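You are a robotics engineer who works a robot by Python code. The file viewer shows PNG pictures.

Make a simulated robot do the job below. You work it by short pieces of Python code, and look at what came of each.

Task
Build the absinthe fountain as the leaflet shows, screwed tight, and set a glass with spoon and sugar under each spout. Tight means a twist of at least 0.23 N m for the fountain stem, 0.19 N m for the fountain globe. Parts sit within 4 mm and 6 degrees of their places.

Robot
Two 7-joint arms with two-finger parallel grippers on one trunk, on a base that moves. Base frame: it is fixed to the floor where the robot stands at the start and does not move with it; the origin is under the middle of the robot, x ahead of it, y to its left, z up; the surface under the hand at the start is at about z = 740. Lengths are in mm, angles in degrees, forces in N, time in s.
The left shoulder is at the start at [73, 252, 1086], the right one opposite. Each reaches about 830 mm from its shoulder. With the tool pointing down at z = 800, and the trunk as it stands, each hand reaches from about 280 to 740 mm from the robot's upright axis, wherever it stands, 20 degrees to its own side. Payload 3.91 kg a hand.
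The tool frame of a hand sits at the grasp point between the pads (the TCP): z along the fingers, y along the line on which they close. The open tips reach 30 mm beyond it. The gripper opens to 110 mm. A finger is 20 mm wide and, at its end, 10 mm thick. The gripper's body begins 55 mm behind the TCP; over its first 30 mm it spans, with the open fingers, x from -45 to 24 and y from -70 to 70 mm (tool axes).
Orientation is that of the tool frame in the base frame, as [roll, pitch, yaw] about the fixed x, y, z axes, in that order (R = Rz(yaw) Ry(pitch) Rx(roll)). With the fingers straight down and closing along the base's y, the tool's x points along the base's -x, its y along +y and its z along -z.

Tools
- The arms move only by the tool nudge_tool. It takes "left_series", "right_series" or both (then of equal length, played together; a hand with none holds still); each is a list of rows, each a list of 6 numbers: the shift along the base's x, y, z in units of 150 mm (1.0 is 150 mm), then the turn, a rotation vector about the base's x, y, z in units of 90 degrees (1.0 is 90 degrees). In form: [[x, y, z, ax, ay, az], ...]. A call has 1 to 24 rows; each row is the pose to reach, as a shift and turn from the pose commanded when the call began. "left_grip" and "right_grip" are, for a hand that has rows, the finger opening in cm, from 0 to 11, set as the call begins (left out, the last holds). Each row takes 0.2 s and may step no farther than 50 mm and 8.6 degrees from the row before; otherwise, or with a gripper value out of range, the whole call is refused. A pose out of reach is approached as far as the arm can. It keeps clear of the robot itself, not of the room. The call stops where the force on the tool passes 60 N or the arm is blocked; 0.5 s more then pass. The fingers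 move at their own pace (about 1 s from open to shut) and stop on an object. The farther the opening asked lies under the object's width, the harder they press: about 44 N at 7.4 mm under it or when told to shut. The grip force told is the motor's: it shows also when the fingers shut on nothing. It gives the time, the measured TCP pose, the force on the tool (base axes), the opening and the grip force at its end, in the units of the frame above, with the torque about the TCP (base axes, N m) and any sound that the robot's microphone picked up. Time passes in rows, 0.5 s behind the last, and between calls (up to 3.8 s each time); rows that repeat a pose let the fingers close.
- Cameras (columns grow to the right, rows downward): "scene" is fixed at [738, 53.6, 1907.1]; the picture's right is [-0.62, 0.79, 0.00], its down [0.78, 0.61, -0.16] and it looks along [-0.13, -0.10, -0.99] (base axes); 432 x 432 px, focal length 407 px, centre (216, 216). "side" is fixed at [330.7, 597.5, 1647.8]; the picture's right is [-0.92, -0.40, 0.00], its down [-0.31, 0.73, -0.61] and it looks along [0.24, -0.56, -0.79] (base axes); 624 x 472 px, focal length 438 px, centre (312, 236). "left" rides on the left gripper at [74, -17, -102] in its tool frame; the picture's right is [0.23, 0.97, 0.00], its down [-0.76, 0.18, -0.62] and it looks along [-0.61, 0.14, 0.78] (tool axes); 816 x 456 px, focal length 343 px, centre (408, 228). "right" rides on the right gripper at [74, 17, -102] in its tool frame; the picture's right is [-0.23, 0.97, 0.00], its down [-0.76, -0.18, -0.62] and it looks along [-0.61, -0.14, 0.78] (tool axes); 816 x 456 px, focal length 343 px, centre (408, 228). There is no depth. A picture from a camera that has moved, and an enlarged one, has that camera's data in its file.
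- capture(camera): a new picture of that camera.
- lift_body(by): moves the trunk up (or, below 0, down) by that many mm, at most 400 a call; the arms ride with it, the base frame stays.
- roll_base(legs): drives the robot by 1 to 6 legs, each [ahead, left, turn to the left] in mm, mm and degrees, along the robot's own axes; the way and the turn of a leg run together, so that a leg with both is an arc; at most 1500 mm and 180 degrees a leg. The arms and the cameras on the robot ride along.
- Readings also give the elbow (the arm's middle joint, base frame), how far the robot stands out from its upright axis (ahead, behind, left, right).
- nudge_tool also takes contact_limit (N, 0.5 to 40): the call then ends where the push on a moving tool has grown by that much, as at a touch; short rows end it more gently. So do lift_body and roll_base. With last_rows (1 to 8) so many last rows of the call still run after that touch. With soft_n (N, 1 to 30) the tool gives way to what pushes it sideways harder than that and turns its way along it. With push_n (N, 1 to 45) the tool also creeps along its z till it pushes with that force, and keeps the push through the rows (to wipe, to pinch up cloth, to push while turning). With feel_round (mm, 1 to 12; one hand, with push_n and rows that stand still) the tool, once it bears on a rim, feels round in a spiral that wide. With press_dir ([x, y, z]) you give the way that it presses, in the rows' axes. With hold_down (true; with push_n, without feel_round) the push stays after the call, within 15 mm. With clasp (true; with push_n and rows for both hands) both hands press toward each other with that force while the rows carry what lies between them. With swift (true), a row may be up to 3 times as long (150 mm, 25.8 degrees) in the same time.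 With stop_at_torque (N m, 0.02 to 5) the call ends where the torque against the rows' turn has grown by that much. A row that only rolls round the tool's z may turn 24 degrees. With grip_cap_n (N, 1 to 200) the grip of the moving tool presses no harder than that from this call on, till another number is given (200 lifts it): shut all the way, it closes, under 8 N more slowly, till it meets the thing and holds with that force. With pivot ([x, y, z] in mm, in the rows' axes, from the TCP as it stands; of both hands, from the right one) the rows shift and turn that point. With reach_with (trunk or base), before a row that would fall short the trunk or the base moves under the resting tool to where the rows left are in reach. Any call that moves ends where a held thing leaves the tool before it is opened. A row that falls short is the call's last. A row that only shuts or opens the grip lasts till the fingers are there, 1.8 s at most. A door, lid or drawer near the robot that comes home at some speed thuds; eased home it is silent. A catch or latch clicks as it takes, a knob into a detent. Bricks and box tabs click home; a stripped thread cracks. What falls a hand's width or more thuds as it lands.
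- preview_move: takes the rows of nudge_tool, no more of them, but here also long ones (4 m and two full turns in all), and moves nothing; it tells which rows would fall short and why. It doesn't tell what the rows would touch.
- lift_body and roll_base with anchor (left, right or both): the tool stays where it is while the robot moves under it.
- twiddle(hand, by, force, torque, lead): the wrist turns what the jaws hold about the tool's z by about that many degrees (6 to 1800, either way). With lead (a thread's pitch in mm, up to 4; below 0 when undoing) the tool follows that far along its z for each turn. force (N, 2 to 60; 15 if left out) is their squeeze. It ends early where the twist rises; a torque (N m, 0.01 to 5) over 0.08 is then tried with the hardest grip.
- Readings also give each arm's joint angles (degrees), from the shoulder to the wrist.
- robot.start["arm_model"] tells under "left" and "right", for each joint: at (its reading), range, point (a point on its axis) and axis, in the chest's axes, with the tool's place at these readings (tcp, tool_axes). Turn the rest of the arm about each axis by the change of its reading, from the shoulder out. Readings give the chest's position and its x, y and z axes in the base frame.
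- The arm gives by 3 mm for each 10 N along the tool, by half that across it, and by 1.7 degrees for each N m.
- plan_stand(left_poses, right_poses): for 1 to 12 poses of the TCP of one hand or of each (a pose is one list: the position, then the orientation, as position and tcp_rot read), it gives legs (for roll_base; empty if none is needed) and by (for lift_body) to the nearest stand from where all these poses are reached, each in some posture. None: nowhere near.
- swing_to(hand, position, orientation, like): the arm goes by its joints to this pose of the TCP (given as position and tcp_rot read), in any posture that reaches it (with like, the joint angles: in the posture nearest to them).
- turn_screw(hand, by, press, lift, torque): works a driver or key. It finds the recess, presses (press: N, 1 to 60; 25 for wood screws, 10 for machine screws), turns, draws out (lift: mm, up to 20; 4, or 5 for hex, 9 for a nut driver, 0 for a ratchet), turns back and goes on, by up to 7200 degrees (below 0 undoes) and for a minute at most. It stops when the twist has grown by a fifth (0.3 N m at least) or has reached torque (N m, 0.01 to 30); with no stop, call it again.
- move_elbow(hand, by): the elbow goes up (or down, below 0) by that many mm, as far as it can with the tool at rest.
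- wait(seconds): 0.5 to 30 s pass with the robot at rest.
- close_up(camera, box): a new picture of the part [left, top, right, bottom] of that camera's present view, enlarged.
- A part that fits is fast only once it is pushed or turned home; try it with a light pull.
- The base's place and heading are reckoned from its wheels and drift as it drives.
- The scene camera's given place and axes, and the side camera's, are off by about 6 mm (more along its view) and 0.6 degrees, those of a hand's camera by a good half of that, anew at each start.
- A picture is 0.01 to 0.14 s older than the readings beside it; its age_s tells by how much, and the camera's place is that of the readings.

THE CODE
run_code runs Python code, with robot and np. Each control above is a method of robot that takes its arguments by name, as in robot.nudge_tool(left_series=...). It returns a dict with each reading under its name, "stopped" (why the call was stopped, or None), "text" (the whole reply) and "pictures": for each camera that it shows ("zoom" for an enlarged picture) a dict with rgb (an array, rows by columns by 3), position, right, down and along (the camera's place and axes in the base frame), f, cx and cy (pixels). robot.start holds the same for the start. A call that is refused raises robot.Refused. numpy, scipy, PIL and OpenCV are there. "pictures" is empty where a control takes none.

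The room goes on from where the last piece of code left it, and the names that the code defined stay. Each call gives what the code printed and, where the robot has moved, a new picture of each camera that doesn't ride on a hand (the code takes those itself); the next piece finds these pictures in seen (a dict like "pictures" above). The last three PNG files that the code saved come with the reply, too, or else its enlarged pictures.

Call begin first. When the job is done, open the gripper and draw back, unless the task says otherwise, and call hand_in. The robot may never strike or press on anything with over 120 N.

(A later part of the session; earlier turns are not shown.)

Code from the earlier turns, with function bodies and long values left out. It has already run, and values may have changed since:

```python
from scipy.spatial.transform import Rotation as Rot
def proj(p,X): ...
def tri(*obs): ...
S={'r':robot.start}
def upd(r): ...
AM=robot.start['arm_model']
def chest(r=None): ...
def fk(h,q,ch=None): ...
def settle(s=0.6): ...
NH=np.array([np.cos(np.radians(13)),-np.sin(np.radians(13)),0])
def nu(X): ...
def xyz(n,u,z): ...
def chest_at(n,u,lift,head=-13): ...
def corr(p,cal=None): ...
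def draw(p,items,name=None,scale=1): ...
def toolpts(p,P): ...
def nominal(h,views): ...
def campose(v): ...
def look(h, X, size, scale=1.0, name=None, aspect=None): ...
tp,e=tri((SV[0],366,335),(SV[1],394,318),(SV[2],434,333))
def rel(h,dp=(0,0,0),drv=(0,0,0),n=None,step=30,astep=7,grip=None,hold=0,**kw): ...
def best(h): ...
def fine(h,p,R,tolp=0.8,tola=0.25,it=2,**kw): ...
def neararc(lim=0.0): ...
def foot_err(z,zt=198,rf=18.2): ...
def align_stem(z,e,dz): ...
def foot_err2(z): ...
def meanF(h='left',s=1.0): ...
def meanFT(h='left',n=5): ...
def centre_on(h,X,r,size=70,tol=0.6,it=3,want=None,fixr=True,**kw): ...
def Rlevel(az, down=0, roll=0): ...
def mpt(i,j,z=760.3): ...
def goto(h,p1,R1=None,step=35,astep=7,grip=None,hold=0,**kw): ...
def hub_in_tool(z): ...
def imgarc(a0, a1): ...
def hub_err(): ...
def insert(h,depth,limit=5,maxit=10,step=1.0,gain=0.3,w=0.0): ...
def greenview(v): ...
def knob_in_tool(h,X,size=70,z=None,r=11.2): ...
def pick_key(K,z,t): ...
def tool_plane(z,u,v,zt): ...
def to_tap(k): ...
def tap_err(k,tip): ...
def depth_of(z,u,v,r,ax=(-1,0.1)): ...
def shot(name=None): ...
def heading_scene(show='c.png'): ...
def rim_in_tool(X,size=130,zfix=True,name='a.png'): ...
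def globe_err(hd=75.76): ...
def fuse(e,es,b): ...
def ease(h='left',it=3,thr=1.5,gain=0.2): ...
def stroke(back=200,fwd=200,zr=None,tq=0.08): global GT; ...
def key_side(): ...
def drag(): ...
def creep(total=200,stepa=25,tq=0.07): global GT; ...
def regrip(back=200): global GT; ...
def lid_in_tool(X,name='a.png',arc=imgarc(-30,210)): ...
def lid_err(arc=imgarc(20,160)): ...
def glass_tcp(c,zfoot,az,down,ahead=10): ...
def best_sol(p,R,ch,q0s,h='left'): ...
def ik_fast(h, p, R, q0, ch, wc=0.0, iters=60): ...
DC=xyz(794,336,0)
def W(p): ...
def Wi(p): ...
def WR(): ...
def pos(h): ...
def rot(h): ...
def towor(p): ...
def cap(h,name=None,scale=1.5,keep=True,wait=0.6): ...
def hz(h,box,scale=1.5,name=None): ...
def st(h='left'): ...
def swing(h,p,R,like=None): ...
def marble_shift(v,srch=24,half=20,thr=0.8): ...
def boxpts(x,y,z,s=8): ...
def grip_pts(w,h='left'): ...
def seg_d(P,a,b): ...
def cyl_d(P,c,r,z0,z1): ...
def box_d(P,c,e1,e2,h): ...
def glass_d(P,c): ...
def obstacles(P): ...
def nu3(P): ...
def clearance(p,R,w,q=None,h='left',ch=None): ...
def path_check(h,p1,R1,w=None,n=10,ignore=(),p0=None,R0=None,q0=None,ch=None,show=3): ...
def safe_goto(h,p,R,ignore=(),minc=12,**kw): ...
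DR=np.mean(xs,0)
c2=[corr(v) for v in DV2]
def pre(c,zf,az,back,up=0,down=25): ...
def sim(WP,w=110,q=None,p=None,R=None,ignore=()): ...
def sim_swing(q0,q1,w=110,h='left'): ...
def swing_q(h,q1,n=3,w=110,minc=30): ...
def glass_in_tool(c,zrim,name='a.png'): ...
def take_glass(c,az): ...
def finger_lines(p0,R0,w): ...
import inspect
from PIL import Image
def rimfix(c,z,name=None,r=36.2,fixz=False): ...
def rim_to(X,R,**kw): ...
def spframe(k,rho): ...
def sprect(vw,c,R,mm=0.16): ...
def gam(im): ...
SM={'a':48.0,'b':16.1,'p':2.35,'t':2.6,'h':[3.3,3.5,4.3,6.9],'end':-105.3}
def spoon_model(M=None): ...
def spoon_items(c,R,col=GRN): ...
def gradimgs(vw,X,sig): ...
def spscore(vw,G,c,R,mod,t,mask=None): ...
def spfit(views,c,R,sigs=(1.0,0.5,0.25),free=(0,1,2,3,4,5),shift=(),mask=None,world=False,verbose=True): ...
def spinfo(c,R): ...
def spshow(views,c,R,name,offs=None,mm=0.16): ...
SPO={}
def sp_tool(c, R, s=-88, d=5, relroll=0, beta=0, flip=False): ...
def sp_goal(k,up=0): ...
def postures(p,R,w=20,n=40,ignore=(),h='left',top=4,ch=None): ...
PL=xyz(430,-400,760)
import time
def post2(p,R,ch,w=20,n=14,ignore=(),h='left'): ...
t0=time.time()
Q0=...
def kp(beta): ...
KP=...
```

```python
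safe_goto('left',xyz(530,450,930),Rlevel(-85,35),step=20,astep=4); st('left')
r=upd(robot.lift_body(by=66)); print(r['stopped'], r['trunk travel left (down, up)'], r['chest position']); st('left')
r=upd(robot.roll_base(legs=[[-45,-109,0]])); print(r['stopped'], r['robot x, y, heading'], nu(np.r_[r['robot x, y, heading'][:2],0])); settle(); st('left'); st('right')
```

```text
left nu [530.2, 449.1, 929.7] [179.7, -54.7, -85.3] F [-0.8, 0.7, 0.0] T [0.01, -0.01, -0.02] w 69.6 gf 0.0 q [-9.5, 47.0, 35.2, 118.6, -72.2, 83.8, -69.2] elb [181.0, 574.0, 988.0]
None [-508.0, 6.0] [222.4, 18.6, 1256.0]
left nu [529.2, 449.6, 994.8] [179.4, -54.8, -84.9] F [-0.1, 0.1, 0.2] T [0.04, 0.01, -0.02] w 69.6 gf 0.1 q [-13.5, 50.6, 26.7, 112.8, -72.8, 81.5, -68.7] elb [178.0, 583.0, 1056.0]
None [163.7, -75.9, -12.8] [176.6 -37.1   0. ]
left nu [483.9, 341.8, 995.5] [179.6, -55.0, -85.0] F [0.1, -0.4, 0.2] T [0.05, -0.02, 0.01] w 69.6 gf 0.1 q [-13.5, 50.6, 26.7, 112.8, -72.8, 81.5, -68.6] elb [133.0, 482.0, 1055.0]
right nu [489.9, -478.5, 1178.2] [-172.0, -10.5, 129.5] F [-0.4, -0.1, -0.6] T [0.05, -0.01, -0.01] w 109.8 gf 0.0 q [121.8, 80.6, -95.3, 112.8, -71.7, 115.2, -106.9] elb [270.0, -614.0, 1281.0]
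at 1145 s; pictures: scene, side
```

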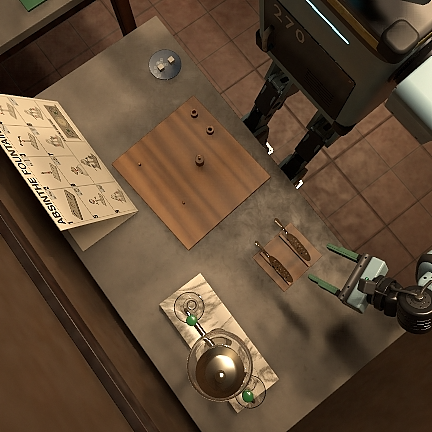

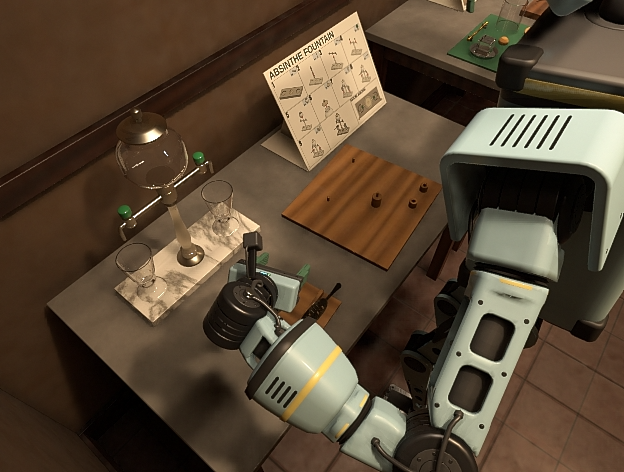

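```python
q0=np.array(S['r']['left_joint angles']); ch=chest()
p,R=sp_tool(*SPO['far'],relroll=13)
qp,e,_,m=ik_fast('left',Wi(p),WR().inv()*R,Q0['far'],ch,wc=5); print('pick',qp.round(),m)
ph=xyz(500,230,900); Rh=R
qh,e,_,m=ik_fast('left',Wi(ph),WR().inv()*Rh,qp,ch,wc=5); print('high',qh.round(),m,e)
sim_swing(q0,qh,w=70)
for qm in ([-25,20,0,115,-30,0,20],[-30,25,10,110,-30,0,20],[-35,20,0,105,-30,0,20],[-20,30,0,110,-40,0,20]):
    print(qm, nu(fk('left',np.array(qm,float),ch)[0]), nu(fk('left',np.array(qm,float),ch)[2][3])); sim_swing(q0,qm,w=70); sim_swing(qm,qh,w=70)
```

```text
pick [ -3.  18. -16. 114.   2. -72. 114.] 30.070405277403225
high [ -3.  23.  -9. 137.  10. -94. 114.] 7.092774127254245 0.06722760016720987
swing [(('finger', 'globe'), 80), (('finger', 'rack'), 80), (('finger', 'table'), 112), (('finger', 'stem'), 126)] [[484.0, 342.0, 996.0], [538.0, 298.0, 1046.0], [580.0, 294.0, 1093.0], [608.0, 317.0, 1107.0], [619.0, 339.0, 1076.0], [609.0, 333.0, 1013.0], [569.0, 292.0, 945.0], [500.0, 230.0, 900.0]]
[-25, 20, 0, 115, -30, 0, 20] [515.3 265.2 860.2] [ 35.2 326.  977.9]
swing [(('body', 'rack'), 13), (('body', 'table'), 27), (('finger', 'rack'), 54), (('wrist', 'rack'), 86)] [[484.0, 342.0, 996.0], [498.0, 310.0, 990.0], [511.0, 289.0, 986.0], [523.0, 278.0, 979.0], [532.0, 274.0, 964.0], [535.0, 274.0, 938.0], [530.0, 272.0, 903.0], [516.0, 262.0, 860.0]]
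swing [(('body', 'rack'), 12), (('body', 'table'), 27), (('finger', 'rack'), 54), (('wrist', 'rack'), 86)] [[516.0, 262.0, 860.0], [536.0, 275.0, 869.0], [547.0, 280.0, 875.0], [551.0, 279.0, 878.0], [549.0, 272.0, 881.0], [539.0, 260.0, 885.0], [523.0, 245.0, 891.0], [500.0, 230.0, 900.0]]
[-30, 25, 10, 110, -30, 0, 20] [487.6 374.4 832.8] [  19.7  357.5 1002.7]
swing [(('body', 'table'), 17), (('finger', 'rack'), 18), (('body', 'rack'), 28), (('finger', 'table'), 50)] [[484.0, 342.0, 996.0], [499.0, 322.0, 991.0], [513.0, 314.0, 986.0], [525.0, 317.0, 975.0], [531.0, 329.0, 955.0], [528.0, 345.0, 924.0], [515.0, 361.0, 883.0], [488.0, 372.0, 833.0]]
swing [(('body', 'table'), 17), (('finger', 'rack'), 18), (('body', 'rack'), 26), (('finger', 'table'), 50)] [[488.0, 372.0, 833.0], [512.0, 369.0, 845.0], [528.0, 359.0, 854.0], [537.0, 343.0, 861.0], [539.0, 319.0, 867.0], [533.0, 290.0, 875.0], [520.0, 259.0, 886.0], [500.0, 230.0, 900.0]]
[-35, 20, 0, 105, -30, 0, 20] [405.2 293.3 735.6] [ -10.4  325.8 1008.2]
swing [(('finger', 'table'), -20), (('finger', 'rack'), -17), (('body', 'table'), 2), (('body', 'rack'), 21)] [[484.0, 342.0, 996.0], [493.0, 317.0, 977.0], [500.0, 304.0, 956.0], [503.0, 299.0, 929.0], [499.0, 300.0, 892.0], [483.0, 303.0, 846.0], [453.0, 301.0, 792.0], [406.0, 290.0, 736.0]]
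swing [(('finger', 'table'), -20), (('finger', 'rack'), -17), (('body', 'table'), 0), (('body', 'rack'), 15)] [[406.0, 290.0, 736.0], [447.0, 299.0, 757.0], [478.0, 300.0, 779.0], [500.0, 295.0, 801.0], [512.0, 284.0, 824.0], [517.0, 267.0, 848.0], [513.0, 248.0, 873.0], [500.0, 230.0, 900.0]]
[-20, 30, 0, 110, -40, 0, 20] [548.7 309.6 862.1] [ 71.5 378.7 987.2]
swing [(('body', 'rack'), 26), (('body', 'table'), 43), (('finger', 'rack'), 45), (('wrist', 'rack'), 73)] [[484.0, 342.0, 996.0], [504.0, 319.0, 990.0], [522.0, 304.0, 984.0], [538.0, 298.0, 974.0], [551.0, 297.0, 959.0], [558.0, 301.0, 935.0], [558.0, 305.0, 902.0], [549.0, 307.0, 862.0]]
swing [(('body', 'rack'), 15), (('body', 'table'), 43), (('finger', 'rack'), 45), (('wrist', 'rack'), 73)] [[549.0, 307.0, 862.0], [566.0, 317.0, 879.0], [573.0, 321.0, 887.0], [572.0, 317.0, 890.0], [564.0, 304.0, 890.0], [550.0, 283.0, 890.0], [528.0, 257.0, 893.0], [500.0, 230.0, 900.0]]
at 1145 s; pictures: none, as the robot has not moved
```

```python
ph=xyz(505,190,880)
qh,e,_,m=ik_fast('left',Wi(ph),WR().inv()*Rh,qp,ch,wc=5); print('high',qh.round(),m,e); sim_swing(q0,qh,w=70)
swing_q('left',qh,n=3)
Image.fromarray(np.asarray(cap('left')['rgb']).astype(np.uint8)).save('c.png')
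```

```text
high [ -2.  18. -16. 133.   2. -92. 115.] 10.64920841736452 0.014834946232684955
swing [(('finger', 'rack'), 60), (('finger', 'globe'), 78), (('finger', 'table'), 92), (('finger', 'board'), 110)] [[484.0, 342.0, 996.0], [538.0, 296.0, 1036.0], [581.0, 287.0, 1074.0], [610.0, 304.0, 1082.0], [623.0, 319.0, 1049.0], [612.0, 306.0, 986.0], [573.0, 258.0, 921.0], [505.0, 190.0, 880.0]]
left nu [592.7, 292.4, 1079.4] [78.9, -12.2, 45.8] F [-1.1, -1.1, -0.9] T [0.03, -0.02, 0.0] w 69.6 gf 0.0 q [-9.3, 39.4, 12.4, 119.6, -48.0, 23.4, -7.5] elb [130.0, 429.0, 1003.0]
left nu [619.1, 314.5, 1009.7] [-140.8, 82.8, -145.3] F [0.1, -0.2, -0.3] T [0.03, -0.02, -0.01] w 69.6 gf 0.1 q [-5.3, 26.9, -0.6, 126.5, -21.2, -34.1, 50.1] elb [140.0, 363.0, 961.0]
left nu [503.8, 189.8, 880.3] [-151.9, 0.8, -100.8] F [0.5, -0.1, 0.6] T [0.01, 0.0, -0.01] w 69.6 gf 0.0 q [-2.4, 14.9, -14.1, 133.4, 0.5, -92.2, 111.6] elb [149.0, 292.0, 932.0]
at 1152 s; pictures: scene, side, c.png
```

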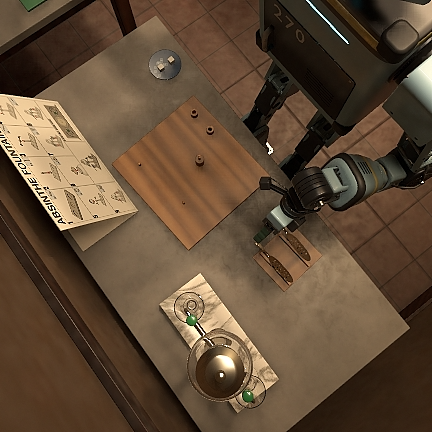

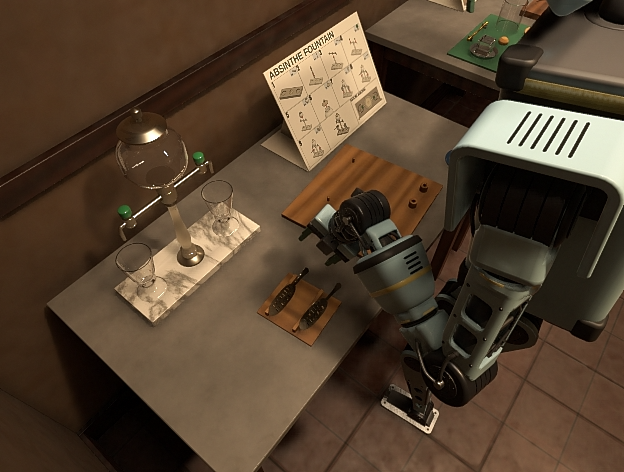

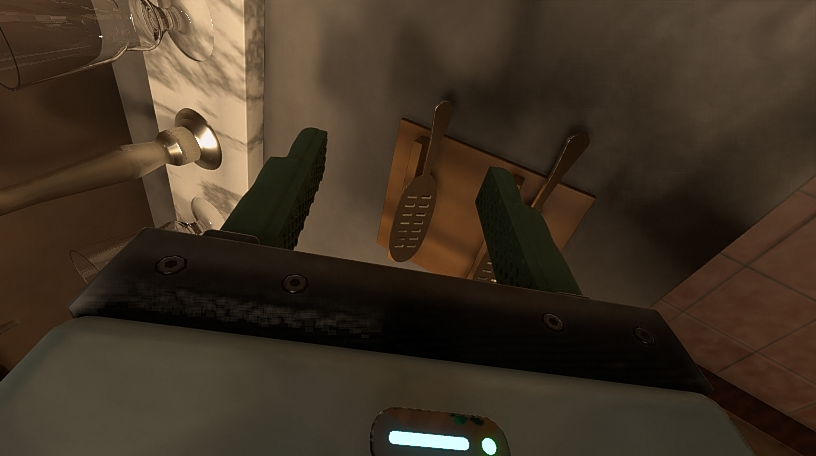

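```python
v0=corr(cap('left')); v0['corrected']=True
print(marble_shift(v0,thr=0.6))
v=look('left',SPO['far'][0]+SPO['far'][1].apply([-28,0,0]),170,1.6)
def spshift(vw,c,R,mask=None,rng=8):
    # coarse search of an in-plane shift, then a fine fit of position (3) in the one view
    mod=spoon_model(); G=gradimgs(vw,c,0.7); best_=(-1,0,0)
    for dx in np.arange(-rng,rng+.1,0.8):
        for dy in np.arange(-rng,rng+.1,0.8):
            s=spscore(vw,G,c+R.apply([dx,dy,0]),R,mod,SM['t'],mask)
            if s>best_[0]: best_=(s,dx,dy)
    return c+R.apply([best_[1],best_[2],0])
c,R=SPO['far']; c1=spshift(v,c,R)
c1,R1,_=spfit([v],c1,R,free=(0,1,2,5),sigs=(.6,.3)); print('hand-cam minus fixed',nu(c1-c))
spshow([v],c1,R1,'far.png'); draw(v,spoon_items(c1,R1),'c.png')
```

```text
marble: n 44 shift [-2.58, -0.34, -0.09] mad 0.23
[-2.6 -0.3 -0.1]
spoon c nu [536.08, 293.7, 758.69] head 79.46 pitch 0.89 roll -40.89
   score 0.305 shifts []
hand-cam minus fixed [ 0.3 -2.   1.3]
at 1153 s; pictures: scene, side, far.png, c.png
```

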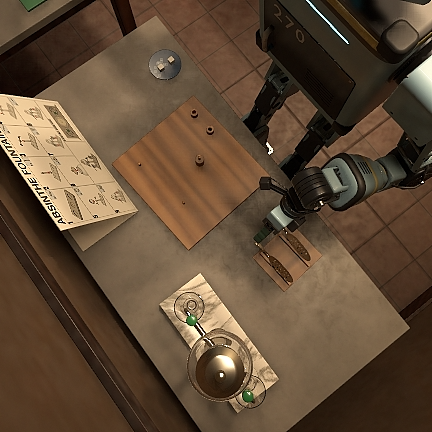

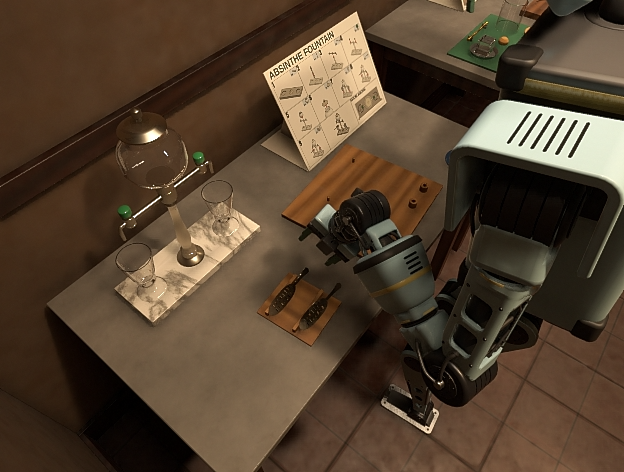

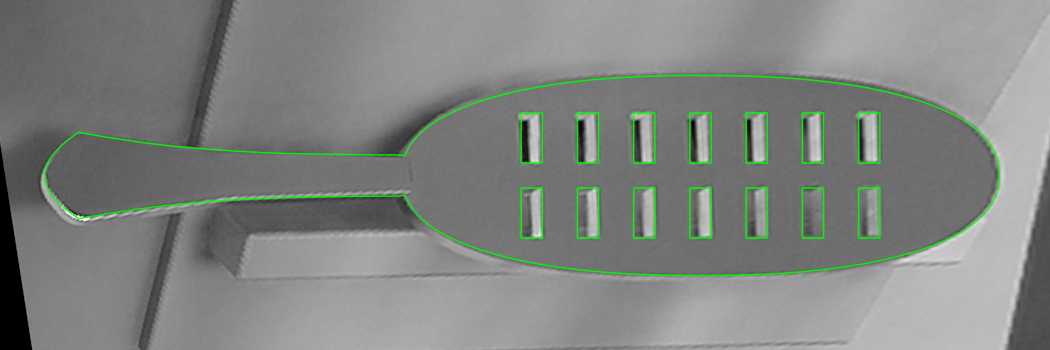

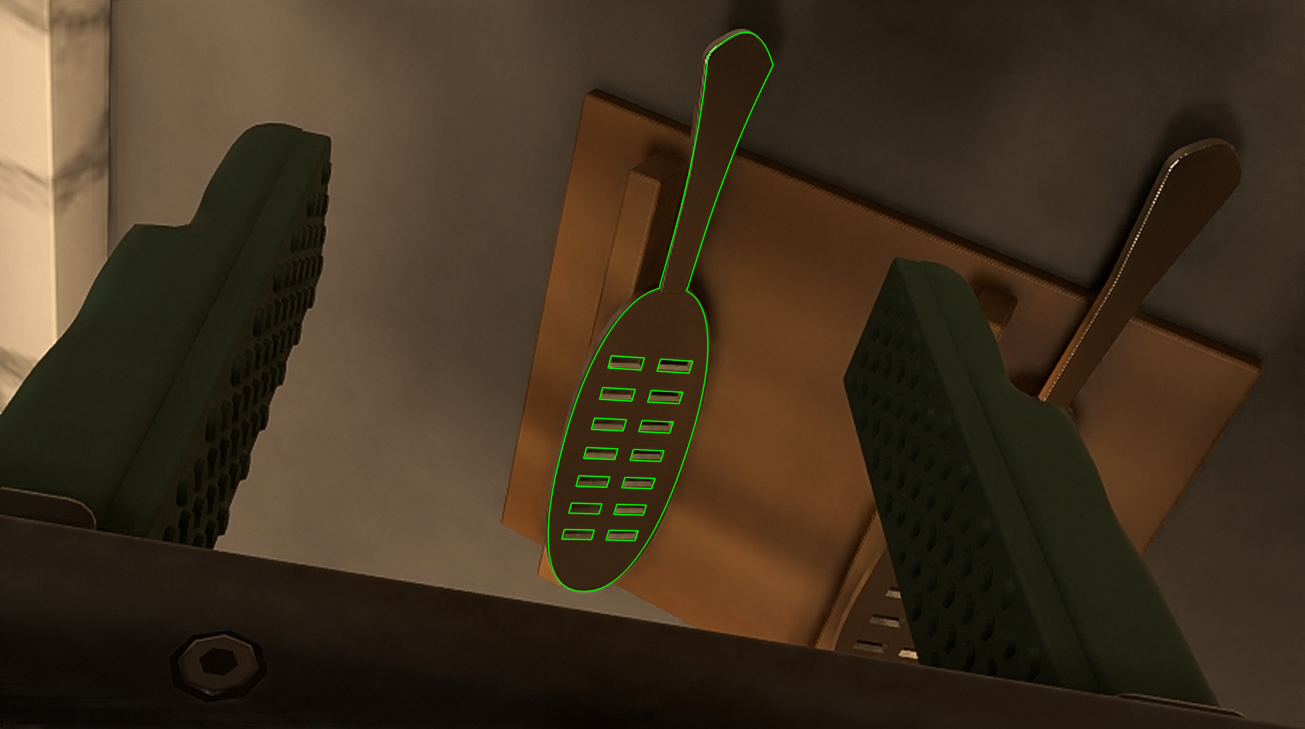

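```python
DR=np.array(DR,float); DR[:2]+=(-1.8*NH)[:2]; print(DR, DC)
c,R=SPO['far']; c=c+[0,0,0.3]
pg,Rg=sp_tool(c,R,s=-90,d=5.5,relroll=13)
ph=pg-Rg.apply([0,0,60]); safe_goto('left',ph,Rg,grip=2.4,step=15); fine('left',ph,Rg); st('left')
def inhand(c,R,free=(0,1,2,5),name='c.png',rng=4,size=140,s=-60):
    v=look('left',c+R.apply([s,0,0]),size,1.6); tp,tR=best('left')
    def mask(P): 
        T=tR.inv().apply(c+R.apply(P)-tp); return (74-T[:,0])/(102+T[:,2])<0.97
    c1=spshift(v,c,R,mask,rng) if rng else c
    c1,R1,_=spfit([v],c1,R,free=free,sigs=(.6,.3),mask=mask); print('hand-cam minus given',nu(c1-c))
    if name: draw(v,spoon_items(c1,R1),name)
    return c1,R1,v,tp,tR
c1,R1,vA,tp,tR=inhand(c,R,name='a.png'); print('handle pt in tool',tR.inv().apply(c1+R1.apply([-90,0,-1.7])-tp))
ph=pg-Rg.apply([0,0,22]); safe_goto('left',ph,Rg,step=10,minc=3,contact_limit=3); fine('left',ph,Rg); st('left')
c2,R2,vB,tp,tR=inhand(c,R); print('handle pt in tool',tR.inv().apply(c2+R2.apply([-90,0,-1.7])-tp))
```

```text
[-2.  -1.9  0.1] [849.2 148.8   0. ]
  clear [(('finger', 'rack'), 10), (('finger', 'table'), 42), (('body', 'rack'), 79)] q [-7, 16, -12, 126, 1, -81, 111] mg 11 e 0
Traceback (most recent call last):
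  File "code133", line 4, in <module>
    ph=pg-Rg.apply([0,0,60]); safe_goto('left',ph,Rg,grip=2.4,step=15); fine('left',ph,Rg); st('left')
                              ~~~~~~~~~^^^^^^^^^^^^^^^^^^^^^^^^^^^^^^^
  File "code94", line 83, in safe_goto
    if c<minc: path_check(h,p,R,ignore=ignore); raise RuntimeError('clearance')
                                                ^^^^^^^^^^^^^^^^^^^^^^^^^^^^^^^
RuntimeError: clearance
at 1153 s; pictures: none, as the robot has not moved
```

```python
r=rel('left',grip=2.4,hold=5); st('left')
def inhand(c,R,free=(0,1,2,5),name='c.png',rng=4,size=140,s=-60):
    v=look('left',c+R.apply([s,0,0]),size,1.6); tp,tR=best('left'); c0=np.array(c); R0=R
    def mask(P): 
        T=tR.inv().apply(c0+R0.apply(P)-tp); return (74-T[:,0])/(102+T[:,2])<0.97
    c1=spshift(v,c,R,mask,rng) if rng else c
    c1,R1,_=spfit([v],c1,R,free=free,sigs=(.6,.3),mask=mask); print('hand-cam minus given',nu(c1-c))
    if name: draw(v,spoon_items(c1,R1),name)
    return c1,R1,v,tp,tR
ph=pg-Rg.apply([0,0,60]); safe_goto('left',ph,Rg,step=15); fine('left',ph,Rg); st('left')
c1,R1,vA,tp,tR=inhand(c,R,name='a.png'); print('handle pt in tool',tR.inv().apply(c1+R1.apply([-90,0,-1.7])-tp))
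ph=pg-Rg.apply([0,0,22]); safe_goto('left',ph,Rg,step=10,ignore=[('finger','rack')],minc=8,contact_limit=3); fine('left',ph,Rg); st('left')
c2,R2,vB,tp,tR=inhand(c,R); print('handle pt in tool',tR.inv().apply(c2+R2.apply([-90,0,-1.7])-tp))
```

```text
left nu [502.2, 190.1, 879.9] [-152.2, 1.4, -100.9] F [0.5, -0.8, 0.5] T [0.02, -0.03, 0.01] w 23.8 gf 0.1 q [-2.0, 14.8, -14.2, 133.3, 0.3, -92.8, 111.4] elb [152.0, 291.0, 930.0]
goto left err [-2.5  2.6 -2.5] 0.35 None
left nu [501.3, 201.6, 829.4] [-152.0, 1.1, -100.8] F [-0.2, -0.2, -0.6] T [0.0, 0.02, -0.04] w 23.8 gf 0.2 q [-6.2, 16.1, -13.0, 126.3, 0.7, -81.6, 111.5] elb [128.0, 298.0, 937.0]
spoon c nu [534.0, 294.25, 757.14] head 79.67 pitch 0.72 roll -40.89
   score 0.299 shifts []
hand-cam minus given [-1.8 -1.4 -0.6]
handle pt in tool [ 0.4  1.  84.1]
left nu [519.1, 204.1, 795.7] [-152.0, 1.1, -100.8] F [0.7, 0.5, 0.4] T [0.0, -0.02, 0.03] w 23.8 gf 0.1 q [-4.0, 15.6, -13.7, 118.4, 0.7, -75.7, 111.5] elb [140.0, 297.0, 931.0]
spoon c nu [534.62, 294.03, 758.39] head 79.27 pitch 1.06 roll -40.88
   score 0.292 shifts []
hand-cam minus given [-1.2 -1.6  0.7]
handle pt in tool [ 1.2  1.2 45.2]
at 1167 s; pictures: scene, side, a.png, c.png
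```

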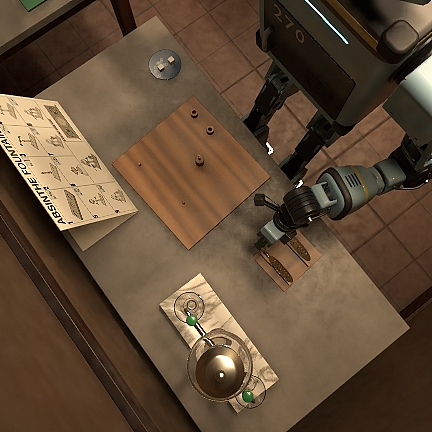

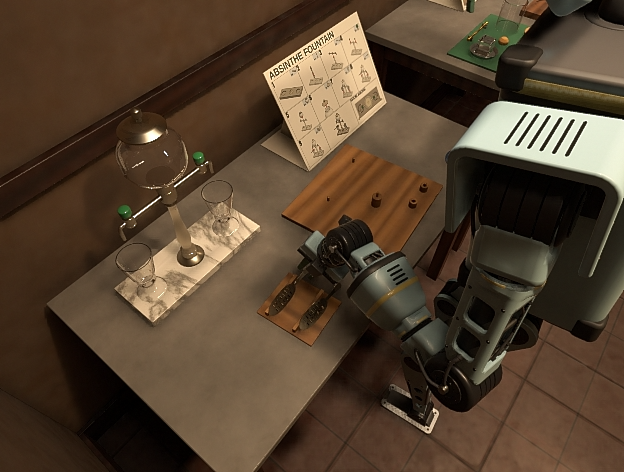

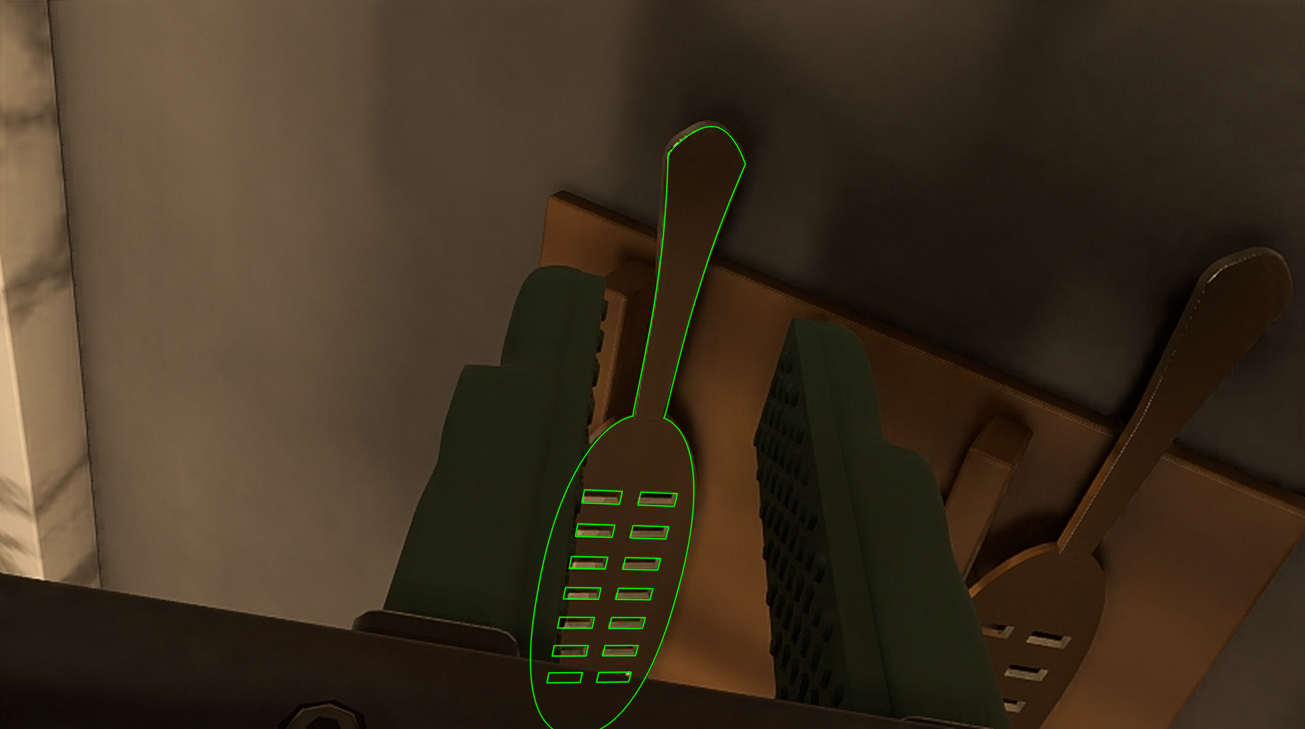

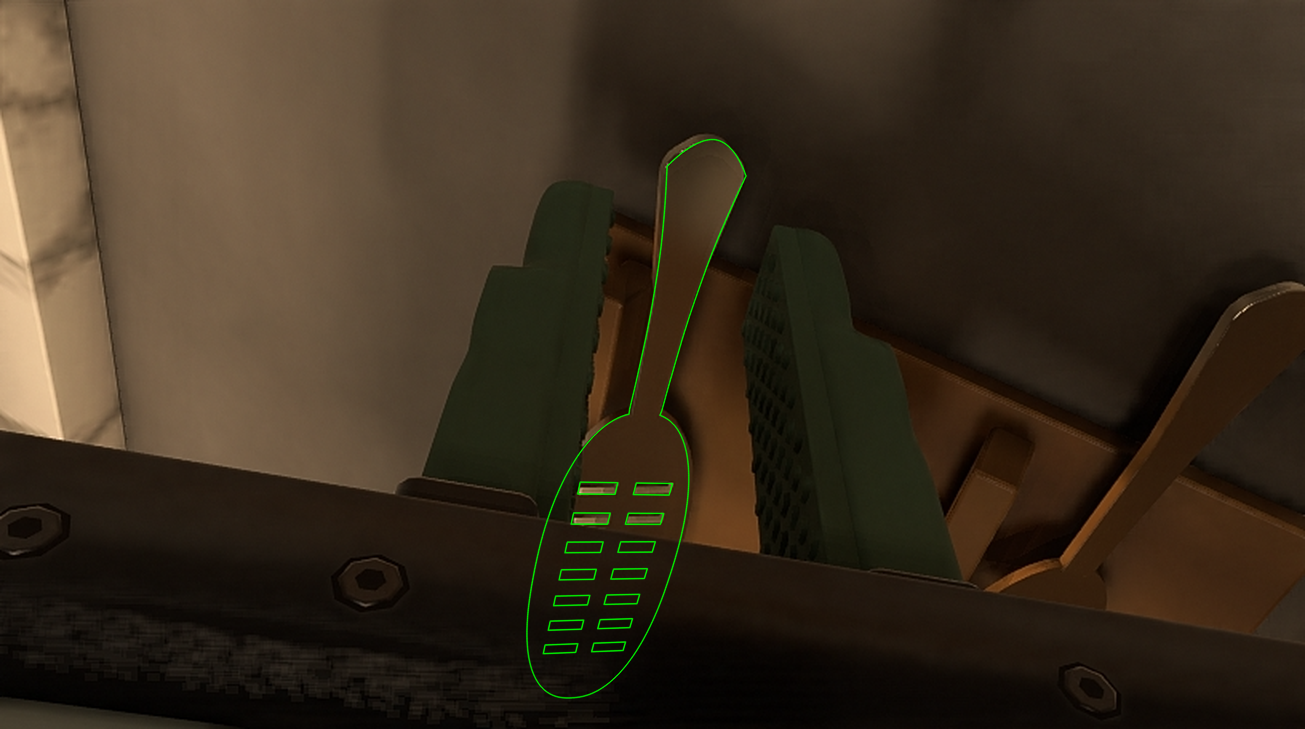

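```python
Rt=rot('left')
r=rel('left',Rt.apply([1.0,1.1,12]),n=6,hold=1,contact_limit=3); settle(); st('left')
r=rel('left',grip=2.0,hold=3); st('left')
c3,R3,vC,tp,tR=inhand(c2,R2,name='a.png',rng=2.4,free=(0,1,2)); hpt=tR.inv().apply(c3+R3.apply([-90,0,-1.7])-tp); print('handle pt in tool',hpt)
low=min((tp+tR.apply([x,y,30]))[2] for x in(-10,10) for y in (-20,20)); print('lowest box corner',low)
```

```text
left nu [522.3, 201.1, 785.6] [-152.0, 1.1, -100.8] F [0.7, -0.5, -0.6] T [-0.01, 0.02, 0.0] w 23.8 gf 0.1 q [-3.5, 14.9, -14.1, 115.9, 0.1, -73.8, 111.5] elb [143.0, 292.0, 930.0]
left nu [522.2, 201.0, 785.6] [-152.0, 1.1, -100.3] F [0.2, -0.1, -1.0] T [-0.04, -0.02, 0.02] w 19.6 gf 0.1 q [-3.5, 14.7, -14.0, 115.9, -0.3, -74.0, 111.8] elb [141.0, 293.0, 932.0]
spoon c nu [533.5, 291.89, 760.96] head 79.27 pitch 1.06 roll -40.88
   score 0.253 shifts []
hand-cam minus given [-1.1 -2.1  2.6]
handle pt in tool [ 0.3 -1.3 31.2]
lowest box corner 748.8965834166427
at 1171 s; pictures: scene, side, a.png
```

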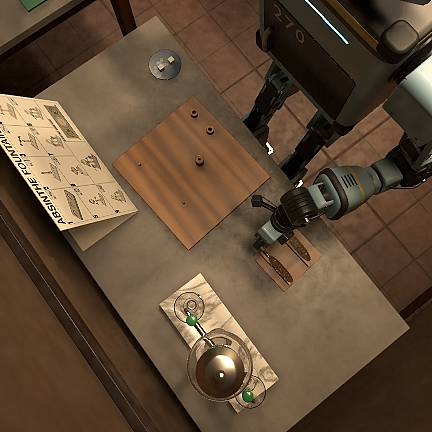

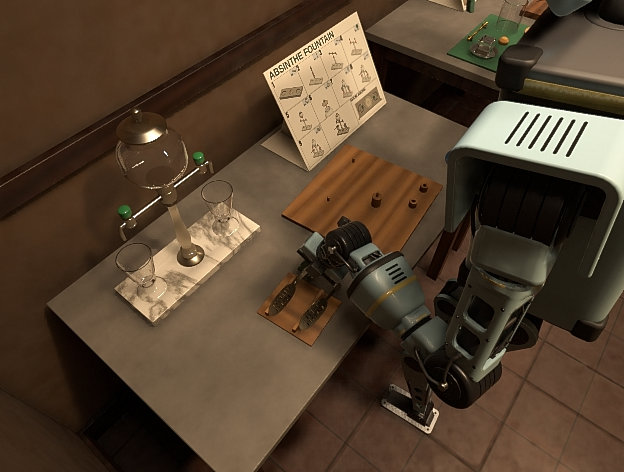

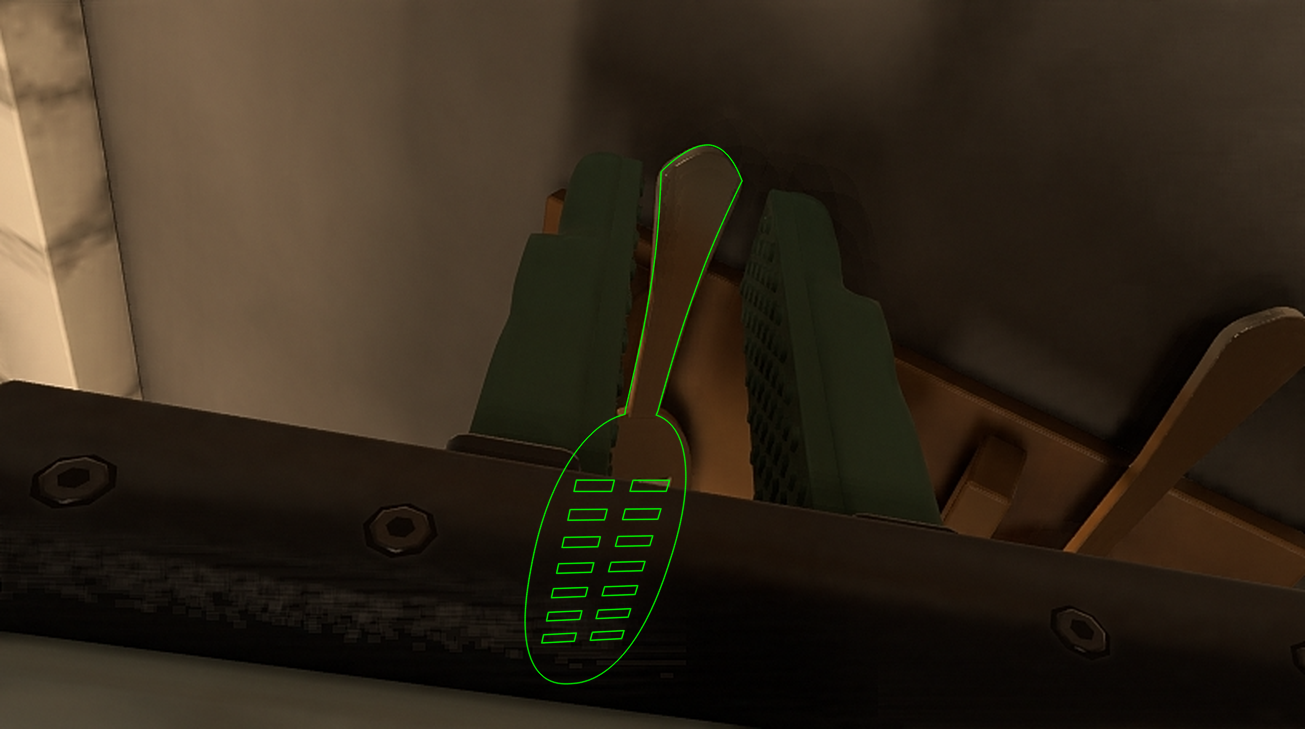

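```python
p0=best('left')[0]
r=rel('left',Rt.apply([0,-0.3,10]),n=12,hold=1,contact_limit=2.5); settle(); st('left')
tp,tR=best('left'); print('moved',tR.inv().apply(tp-p0)); print('lowest box corner',min((tp+tR.apply([x,y,30]))[2] for x in(-10,10) for y in (-20,20)))
print('handle (hand-cam est) in tool',tR.inv().apply(c2+R2.apply([-90,0,-1.7])-tp),'fixed',tR.inv().apply(c+R.apply([-90,0,-1.7])-tp))
vD=look('left',tp+tR.apply([0,0,25]),70,1.4,'a.png'); vS=look('side',tp+tR.apply([-20,0,25]),120,1.5); draw(vS,spoon_items(c,R),'b.png'); print(meanF('left'))
```

```text
left nu [528.7, 201.0, 775.6] [-152.0, 1.1, -100.3] F [0.6, -0.4, -0.9] T [0.0, -0.01, -0.04] w 19.6 gf 0.1 q [-2.8, 14.4, -14.0, 113.7, -0.3, -72.5, 111.6] elb [145.0, 287.0, 928.0]
moved [ 0.8 -0.8 10.8]
lowest box corner 739.7228979218721
handle (hand-cam est) in tool [-2.5 -0.3 23.3] fixed [-4.  -1.2 24.4]
[-0.   0.1  0.1]
at 1177 s; pictures: scene, side, a.png, b.png
```

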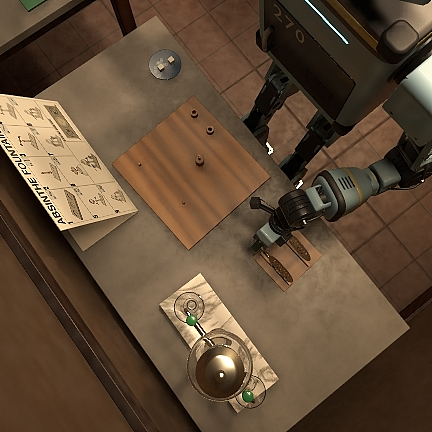

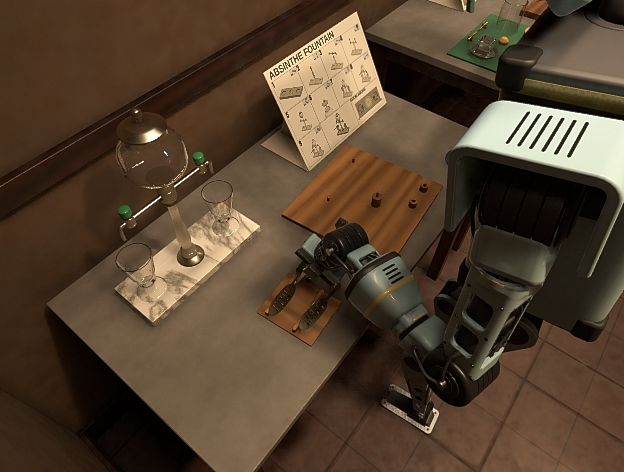

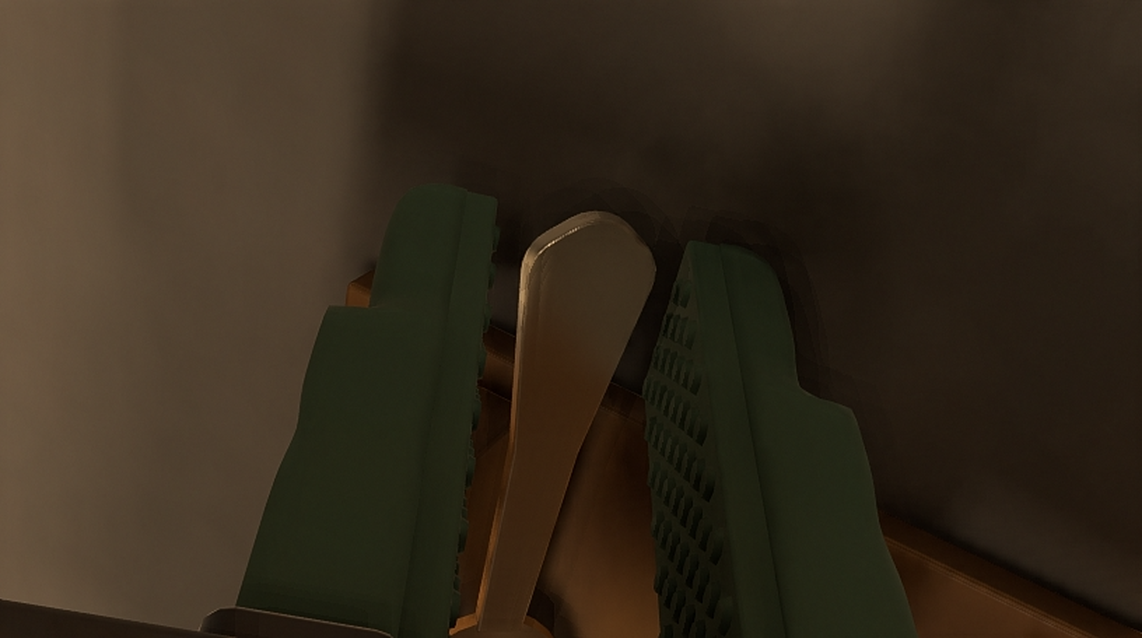

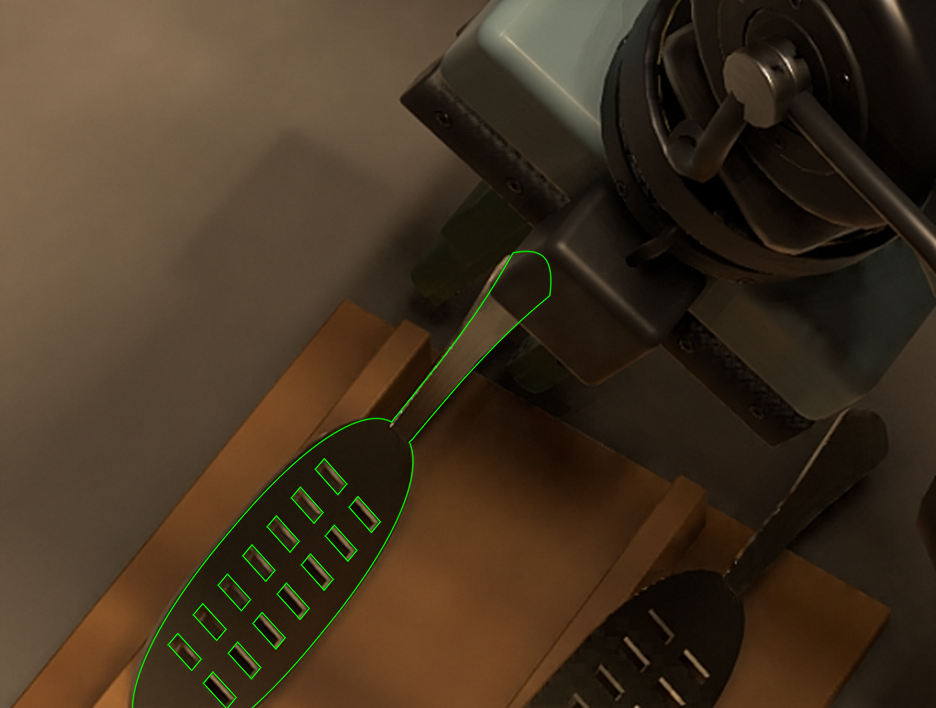

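```python
r=rel('left',grip=0,hold=7,grip_cap_n=25); settle(); st('left'); print(meanF('left'))
def spfixed(c,R,free=(0,1,2,3,4,5),name='far.png',mask=None,rolls=(0,),search=0):
    X=c+R.apply([-15,0,0]); V=[look('scene',X,150,2),look('side',X,150,2)]
    res=[]
    if search:
        cs=[spshift(vw,c,R,mask,search) for vw in V]; c,e=tri(*[(vw,*proj(vw,cc)) for vw,cc in zip(V,cs)]); print('search',nu(c),e)
    mod=spoon_model(); G=[gradimgs(vw,c,0.25) for vw in V]
    for rr in rolls:
        c1,R1,o=spfit(V,c,R*Rot.from_euler('x',rr,degrees=True),free=free,mask=mask,sigs=(.8,.4,.25),verbose=False)
        res.append((sum(spscore(vw,g,c1,R1,mod,SM['t'],mask) for vw,g in zip(V,G))/2,c1,R1))
    res.sort(key=lambda a:-a[0])
    for s,c1,R1 in res: print(round(s,3),end=' '); spinfo(c1,R1)
    s,c1,R1=res[0]
    if name: spshow(V,c1,R1,name)
    return c1,R1,V
mblade=lambda P:P[:,0]>-62
c4,R4,V=spfixed(c,R,mask=mblade,rolls=(0,6,12),search=4)
vD=look('left',tp+tR.apply([0,0,25]),70,1.4,'a.png')
```

```text
left nu [528.6, 201.0, 775.5] [-152.0, 1.1, -100.3] F [0.1, 0.1, 0.9] T [0.02, -0.03, 0.0] w 12.4 gf 22.2 q [-2.8, 14.4, -14.0, 113.7, -0.2, -72.5, 111.6] elb [145.0, 287.0, 928.0]
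[-0.1 -0.1 -0.1]
search [535.8 295.7 757.7] [0.0, 0.0]
0.355 spoon c nu [535.68, 295.53, 757.04] head 79.62 pitch 0.41 roll -41.51
0.35 spoon c nu [536.46, 295.37, 755.92] head 79.55 pitch 1.25 roll -35.93
0.349 spoon c nu [536.47, 295.26, 756.05] head 79.52 pitch 0.93 roll -35.99
at 1181 s; pictures: scene, side, far.png, a.png
```

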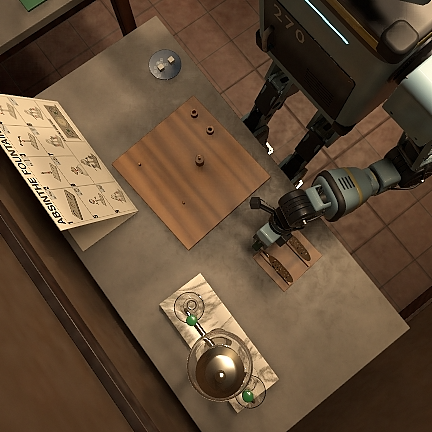

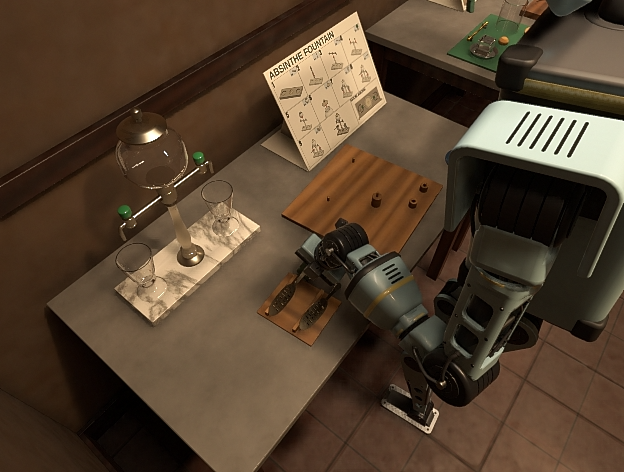

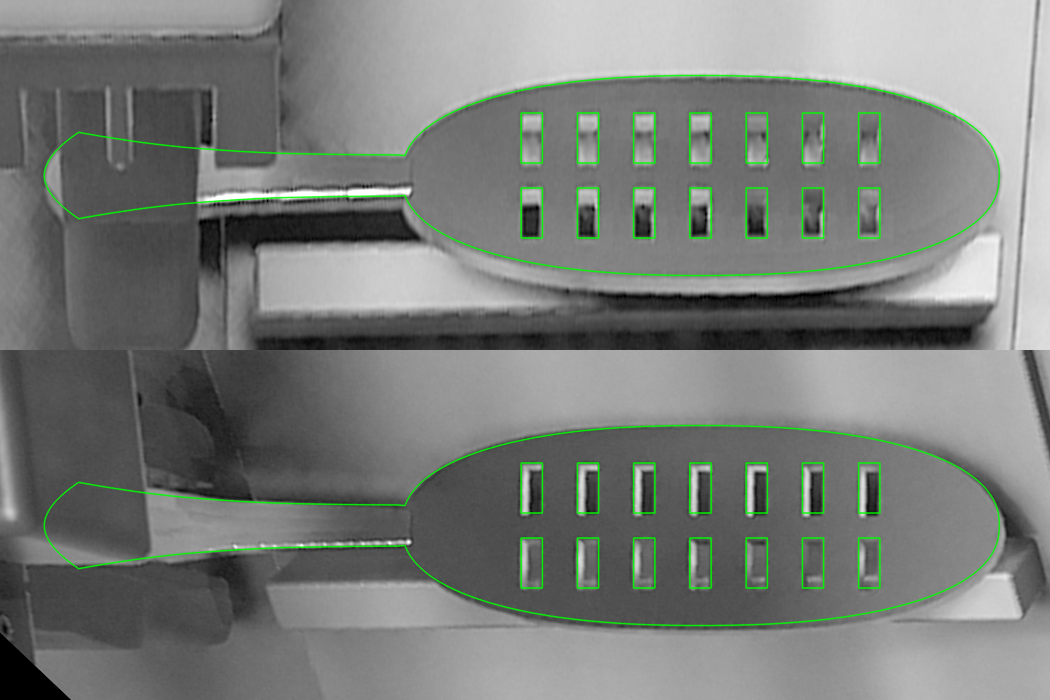

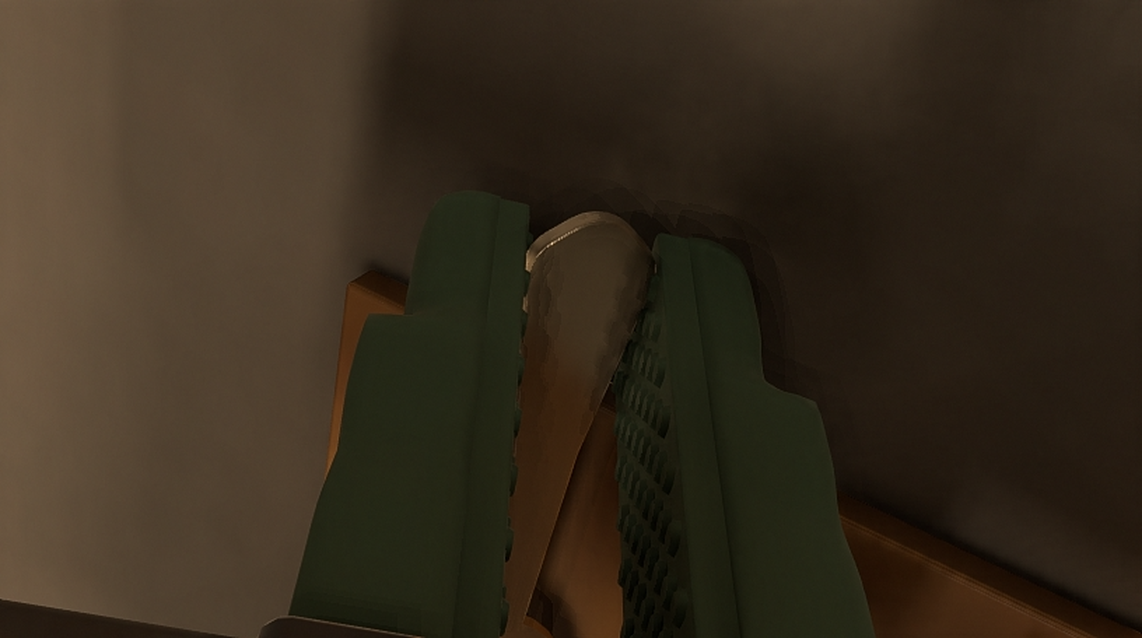

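```python
tp,tR=best('left'); IH=(tR.inv().apply(c4-tp),tR.inv()*R4); print(IH[0],IH[1].as_euler('xyz',degrees=True))
def sp_now():
    tp,tR=best('left'); return tp+tR.apply(IH[0]),tR*IH[1]
def sp_update(c,R,keep=True):
    global IH
    tp,tR=best('left'); N=(tR.inv().apply(c-tp),tR.inv()*R); print('in hand change',(N[0]-IH[0]).round(2),(IH[1].inv()*N[1]).as_rotvec(degrees=True).round(2))
    if keep: IH=N
ref0=look('left',tp+tR.apply([-15,0,25]),70,1.4)
r=rel('left',Rt.apply([0,0,-11]),n=5,hold=1); settle(); st('left')
c5,R5,V=spfixed(*sp_now(),mask=mblade,search=4,name=None); sp_update(c5,R5,False)
upd(robot.wait(seconds=5)); c5,R5,V=spfixed(*sp_now(),mask=mblade,search=4); sp_update(c5,R5,False); print(meanF('left'))
tp,tR=best('left'); vD=look('left',tp+tR.apply([-15,0,25]),70,1.4,'a.png')
```

```text
[-93.9  -0.9  23.6] [166.4  -0.6 179.7]
left nu [523.5, 201.8, 785.0] [-152.1, 1.1, -100.3] F [-0.2, 0.4, -0.1] T [0.03, -0.01, 0.0] w 12.4 gf 21.9 q [-3.5, 14.5, -13.7, 116.1, -0.2, -74.2, 111.5] elb [142.0, 289.0, 931.0]
search [531.7 295.1 767.2] [0.2, 0.2]
0.339 spoon c nu [532.26, 294.76, 765.62] head 79.54 pitch 0.36 roll -35.73
in hand change [ 1.9 -0.5  0.9] [ 5.7  0.1 -0. ]
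search [531.6 295.2 767.2] [0.2, 0.2]
0.339 spoon c nu [532.29, 294.8, 765.52] head 79.49 pitch 0.34 roll -35.75
in hand change [ 2.  -0.5  1. ] [ 5.7  0.1 -0.1]
[-0.1  0.2 -0.6]
at 1192 s; pictures: scene, side, far.png, a.png
```

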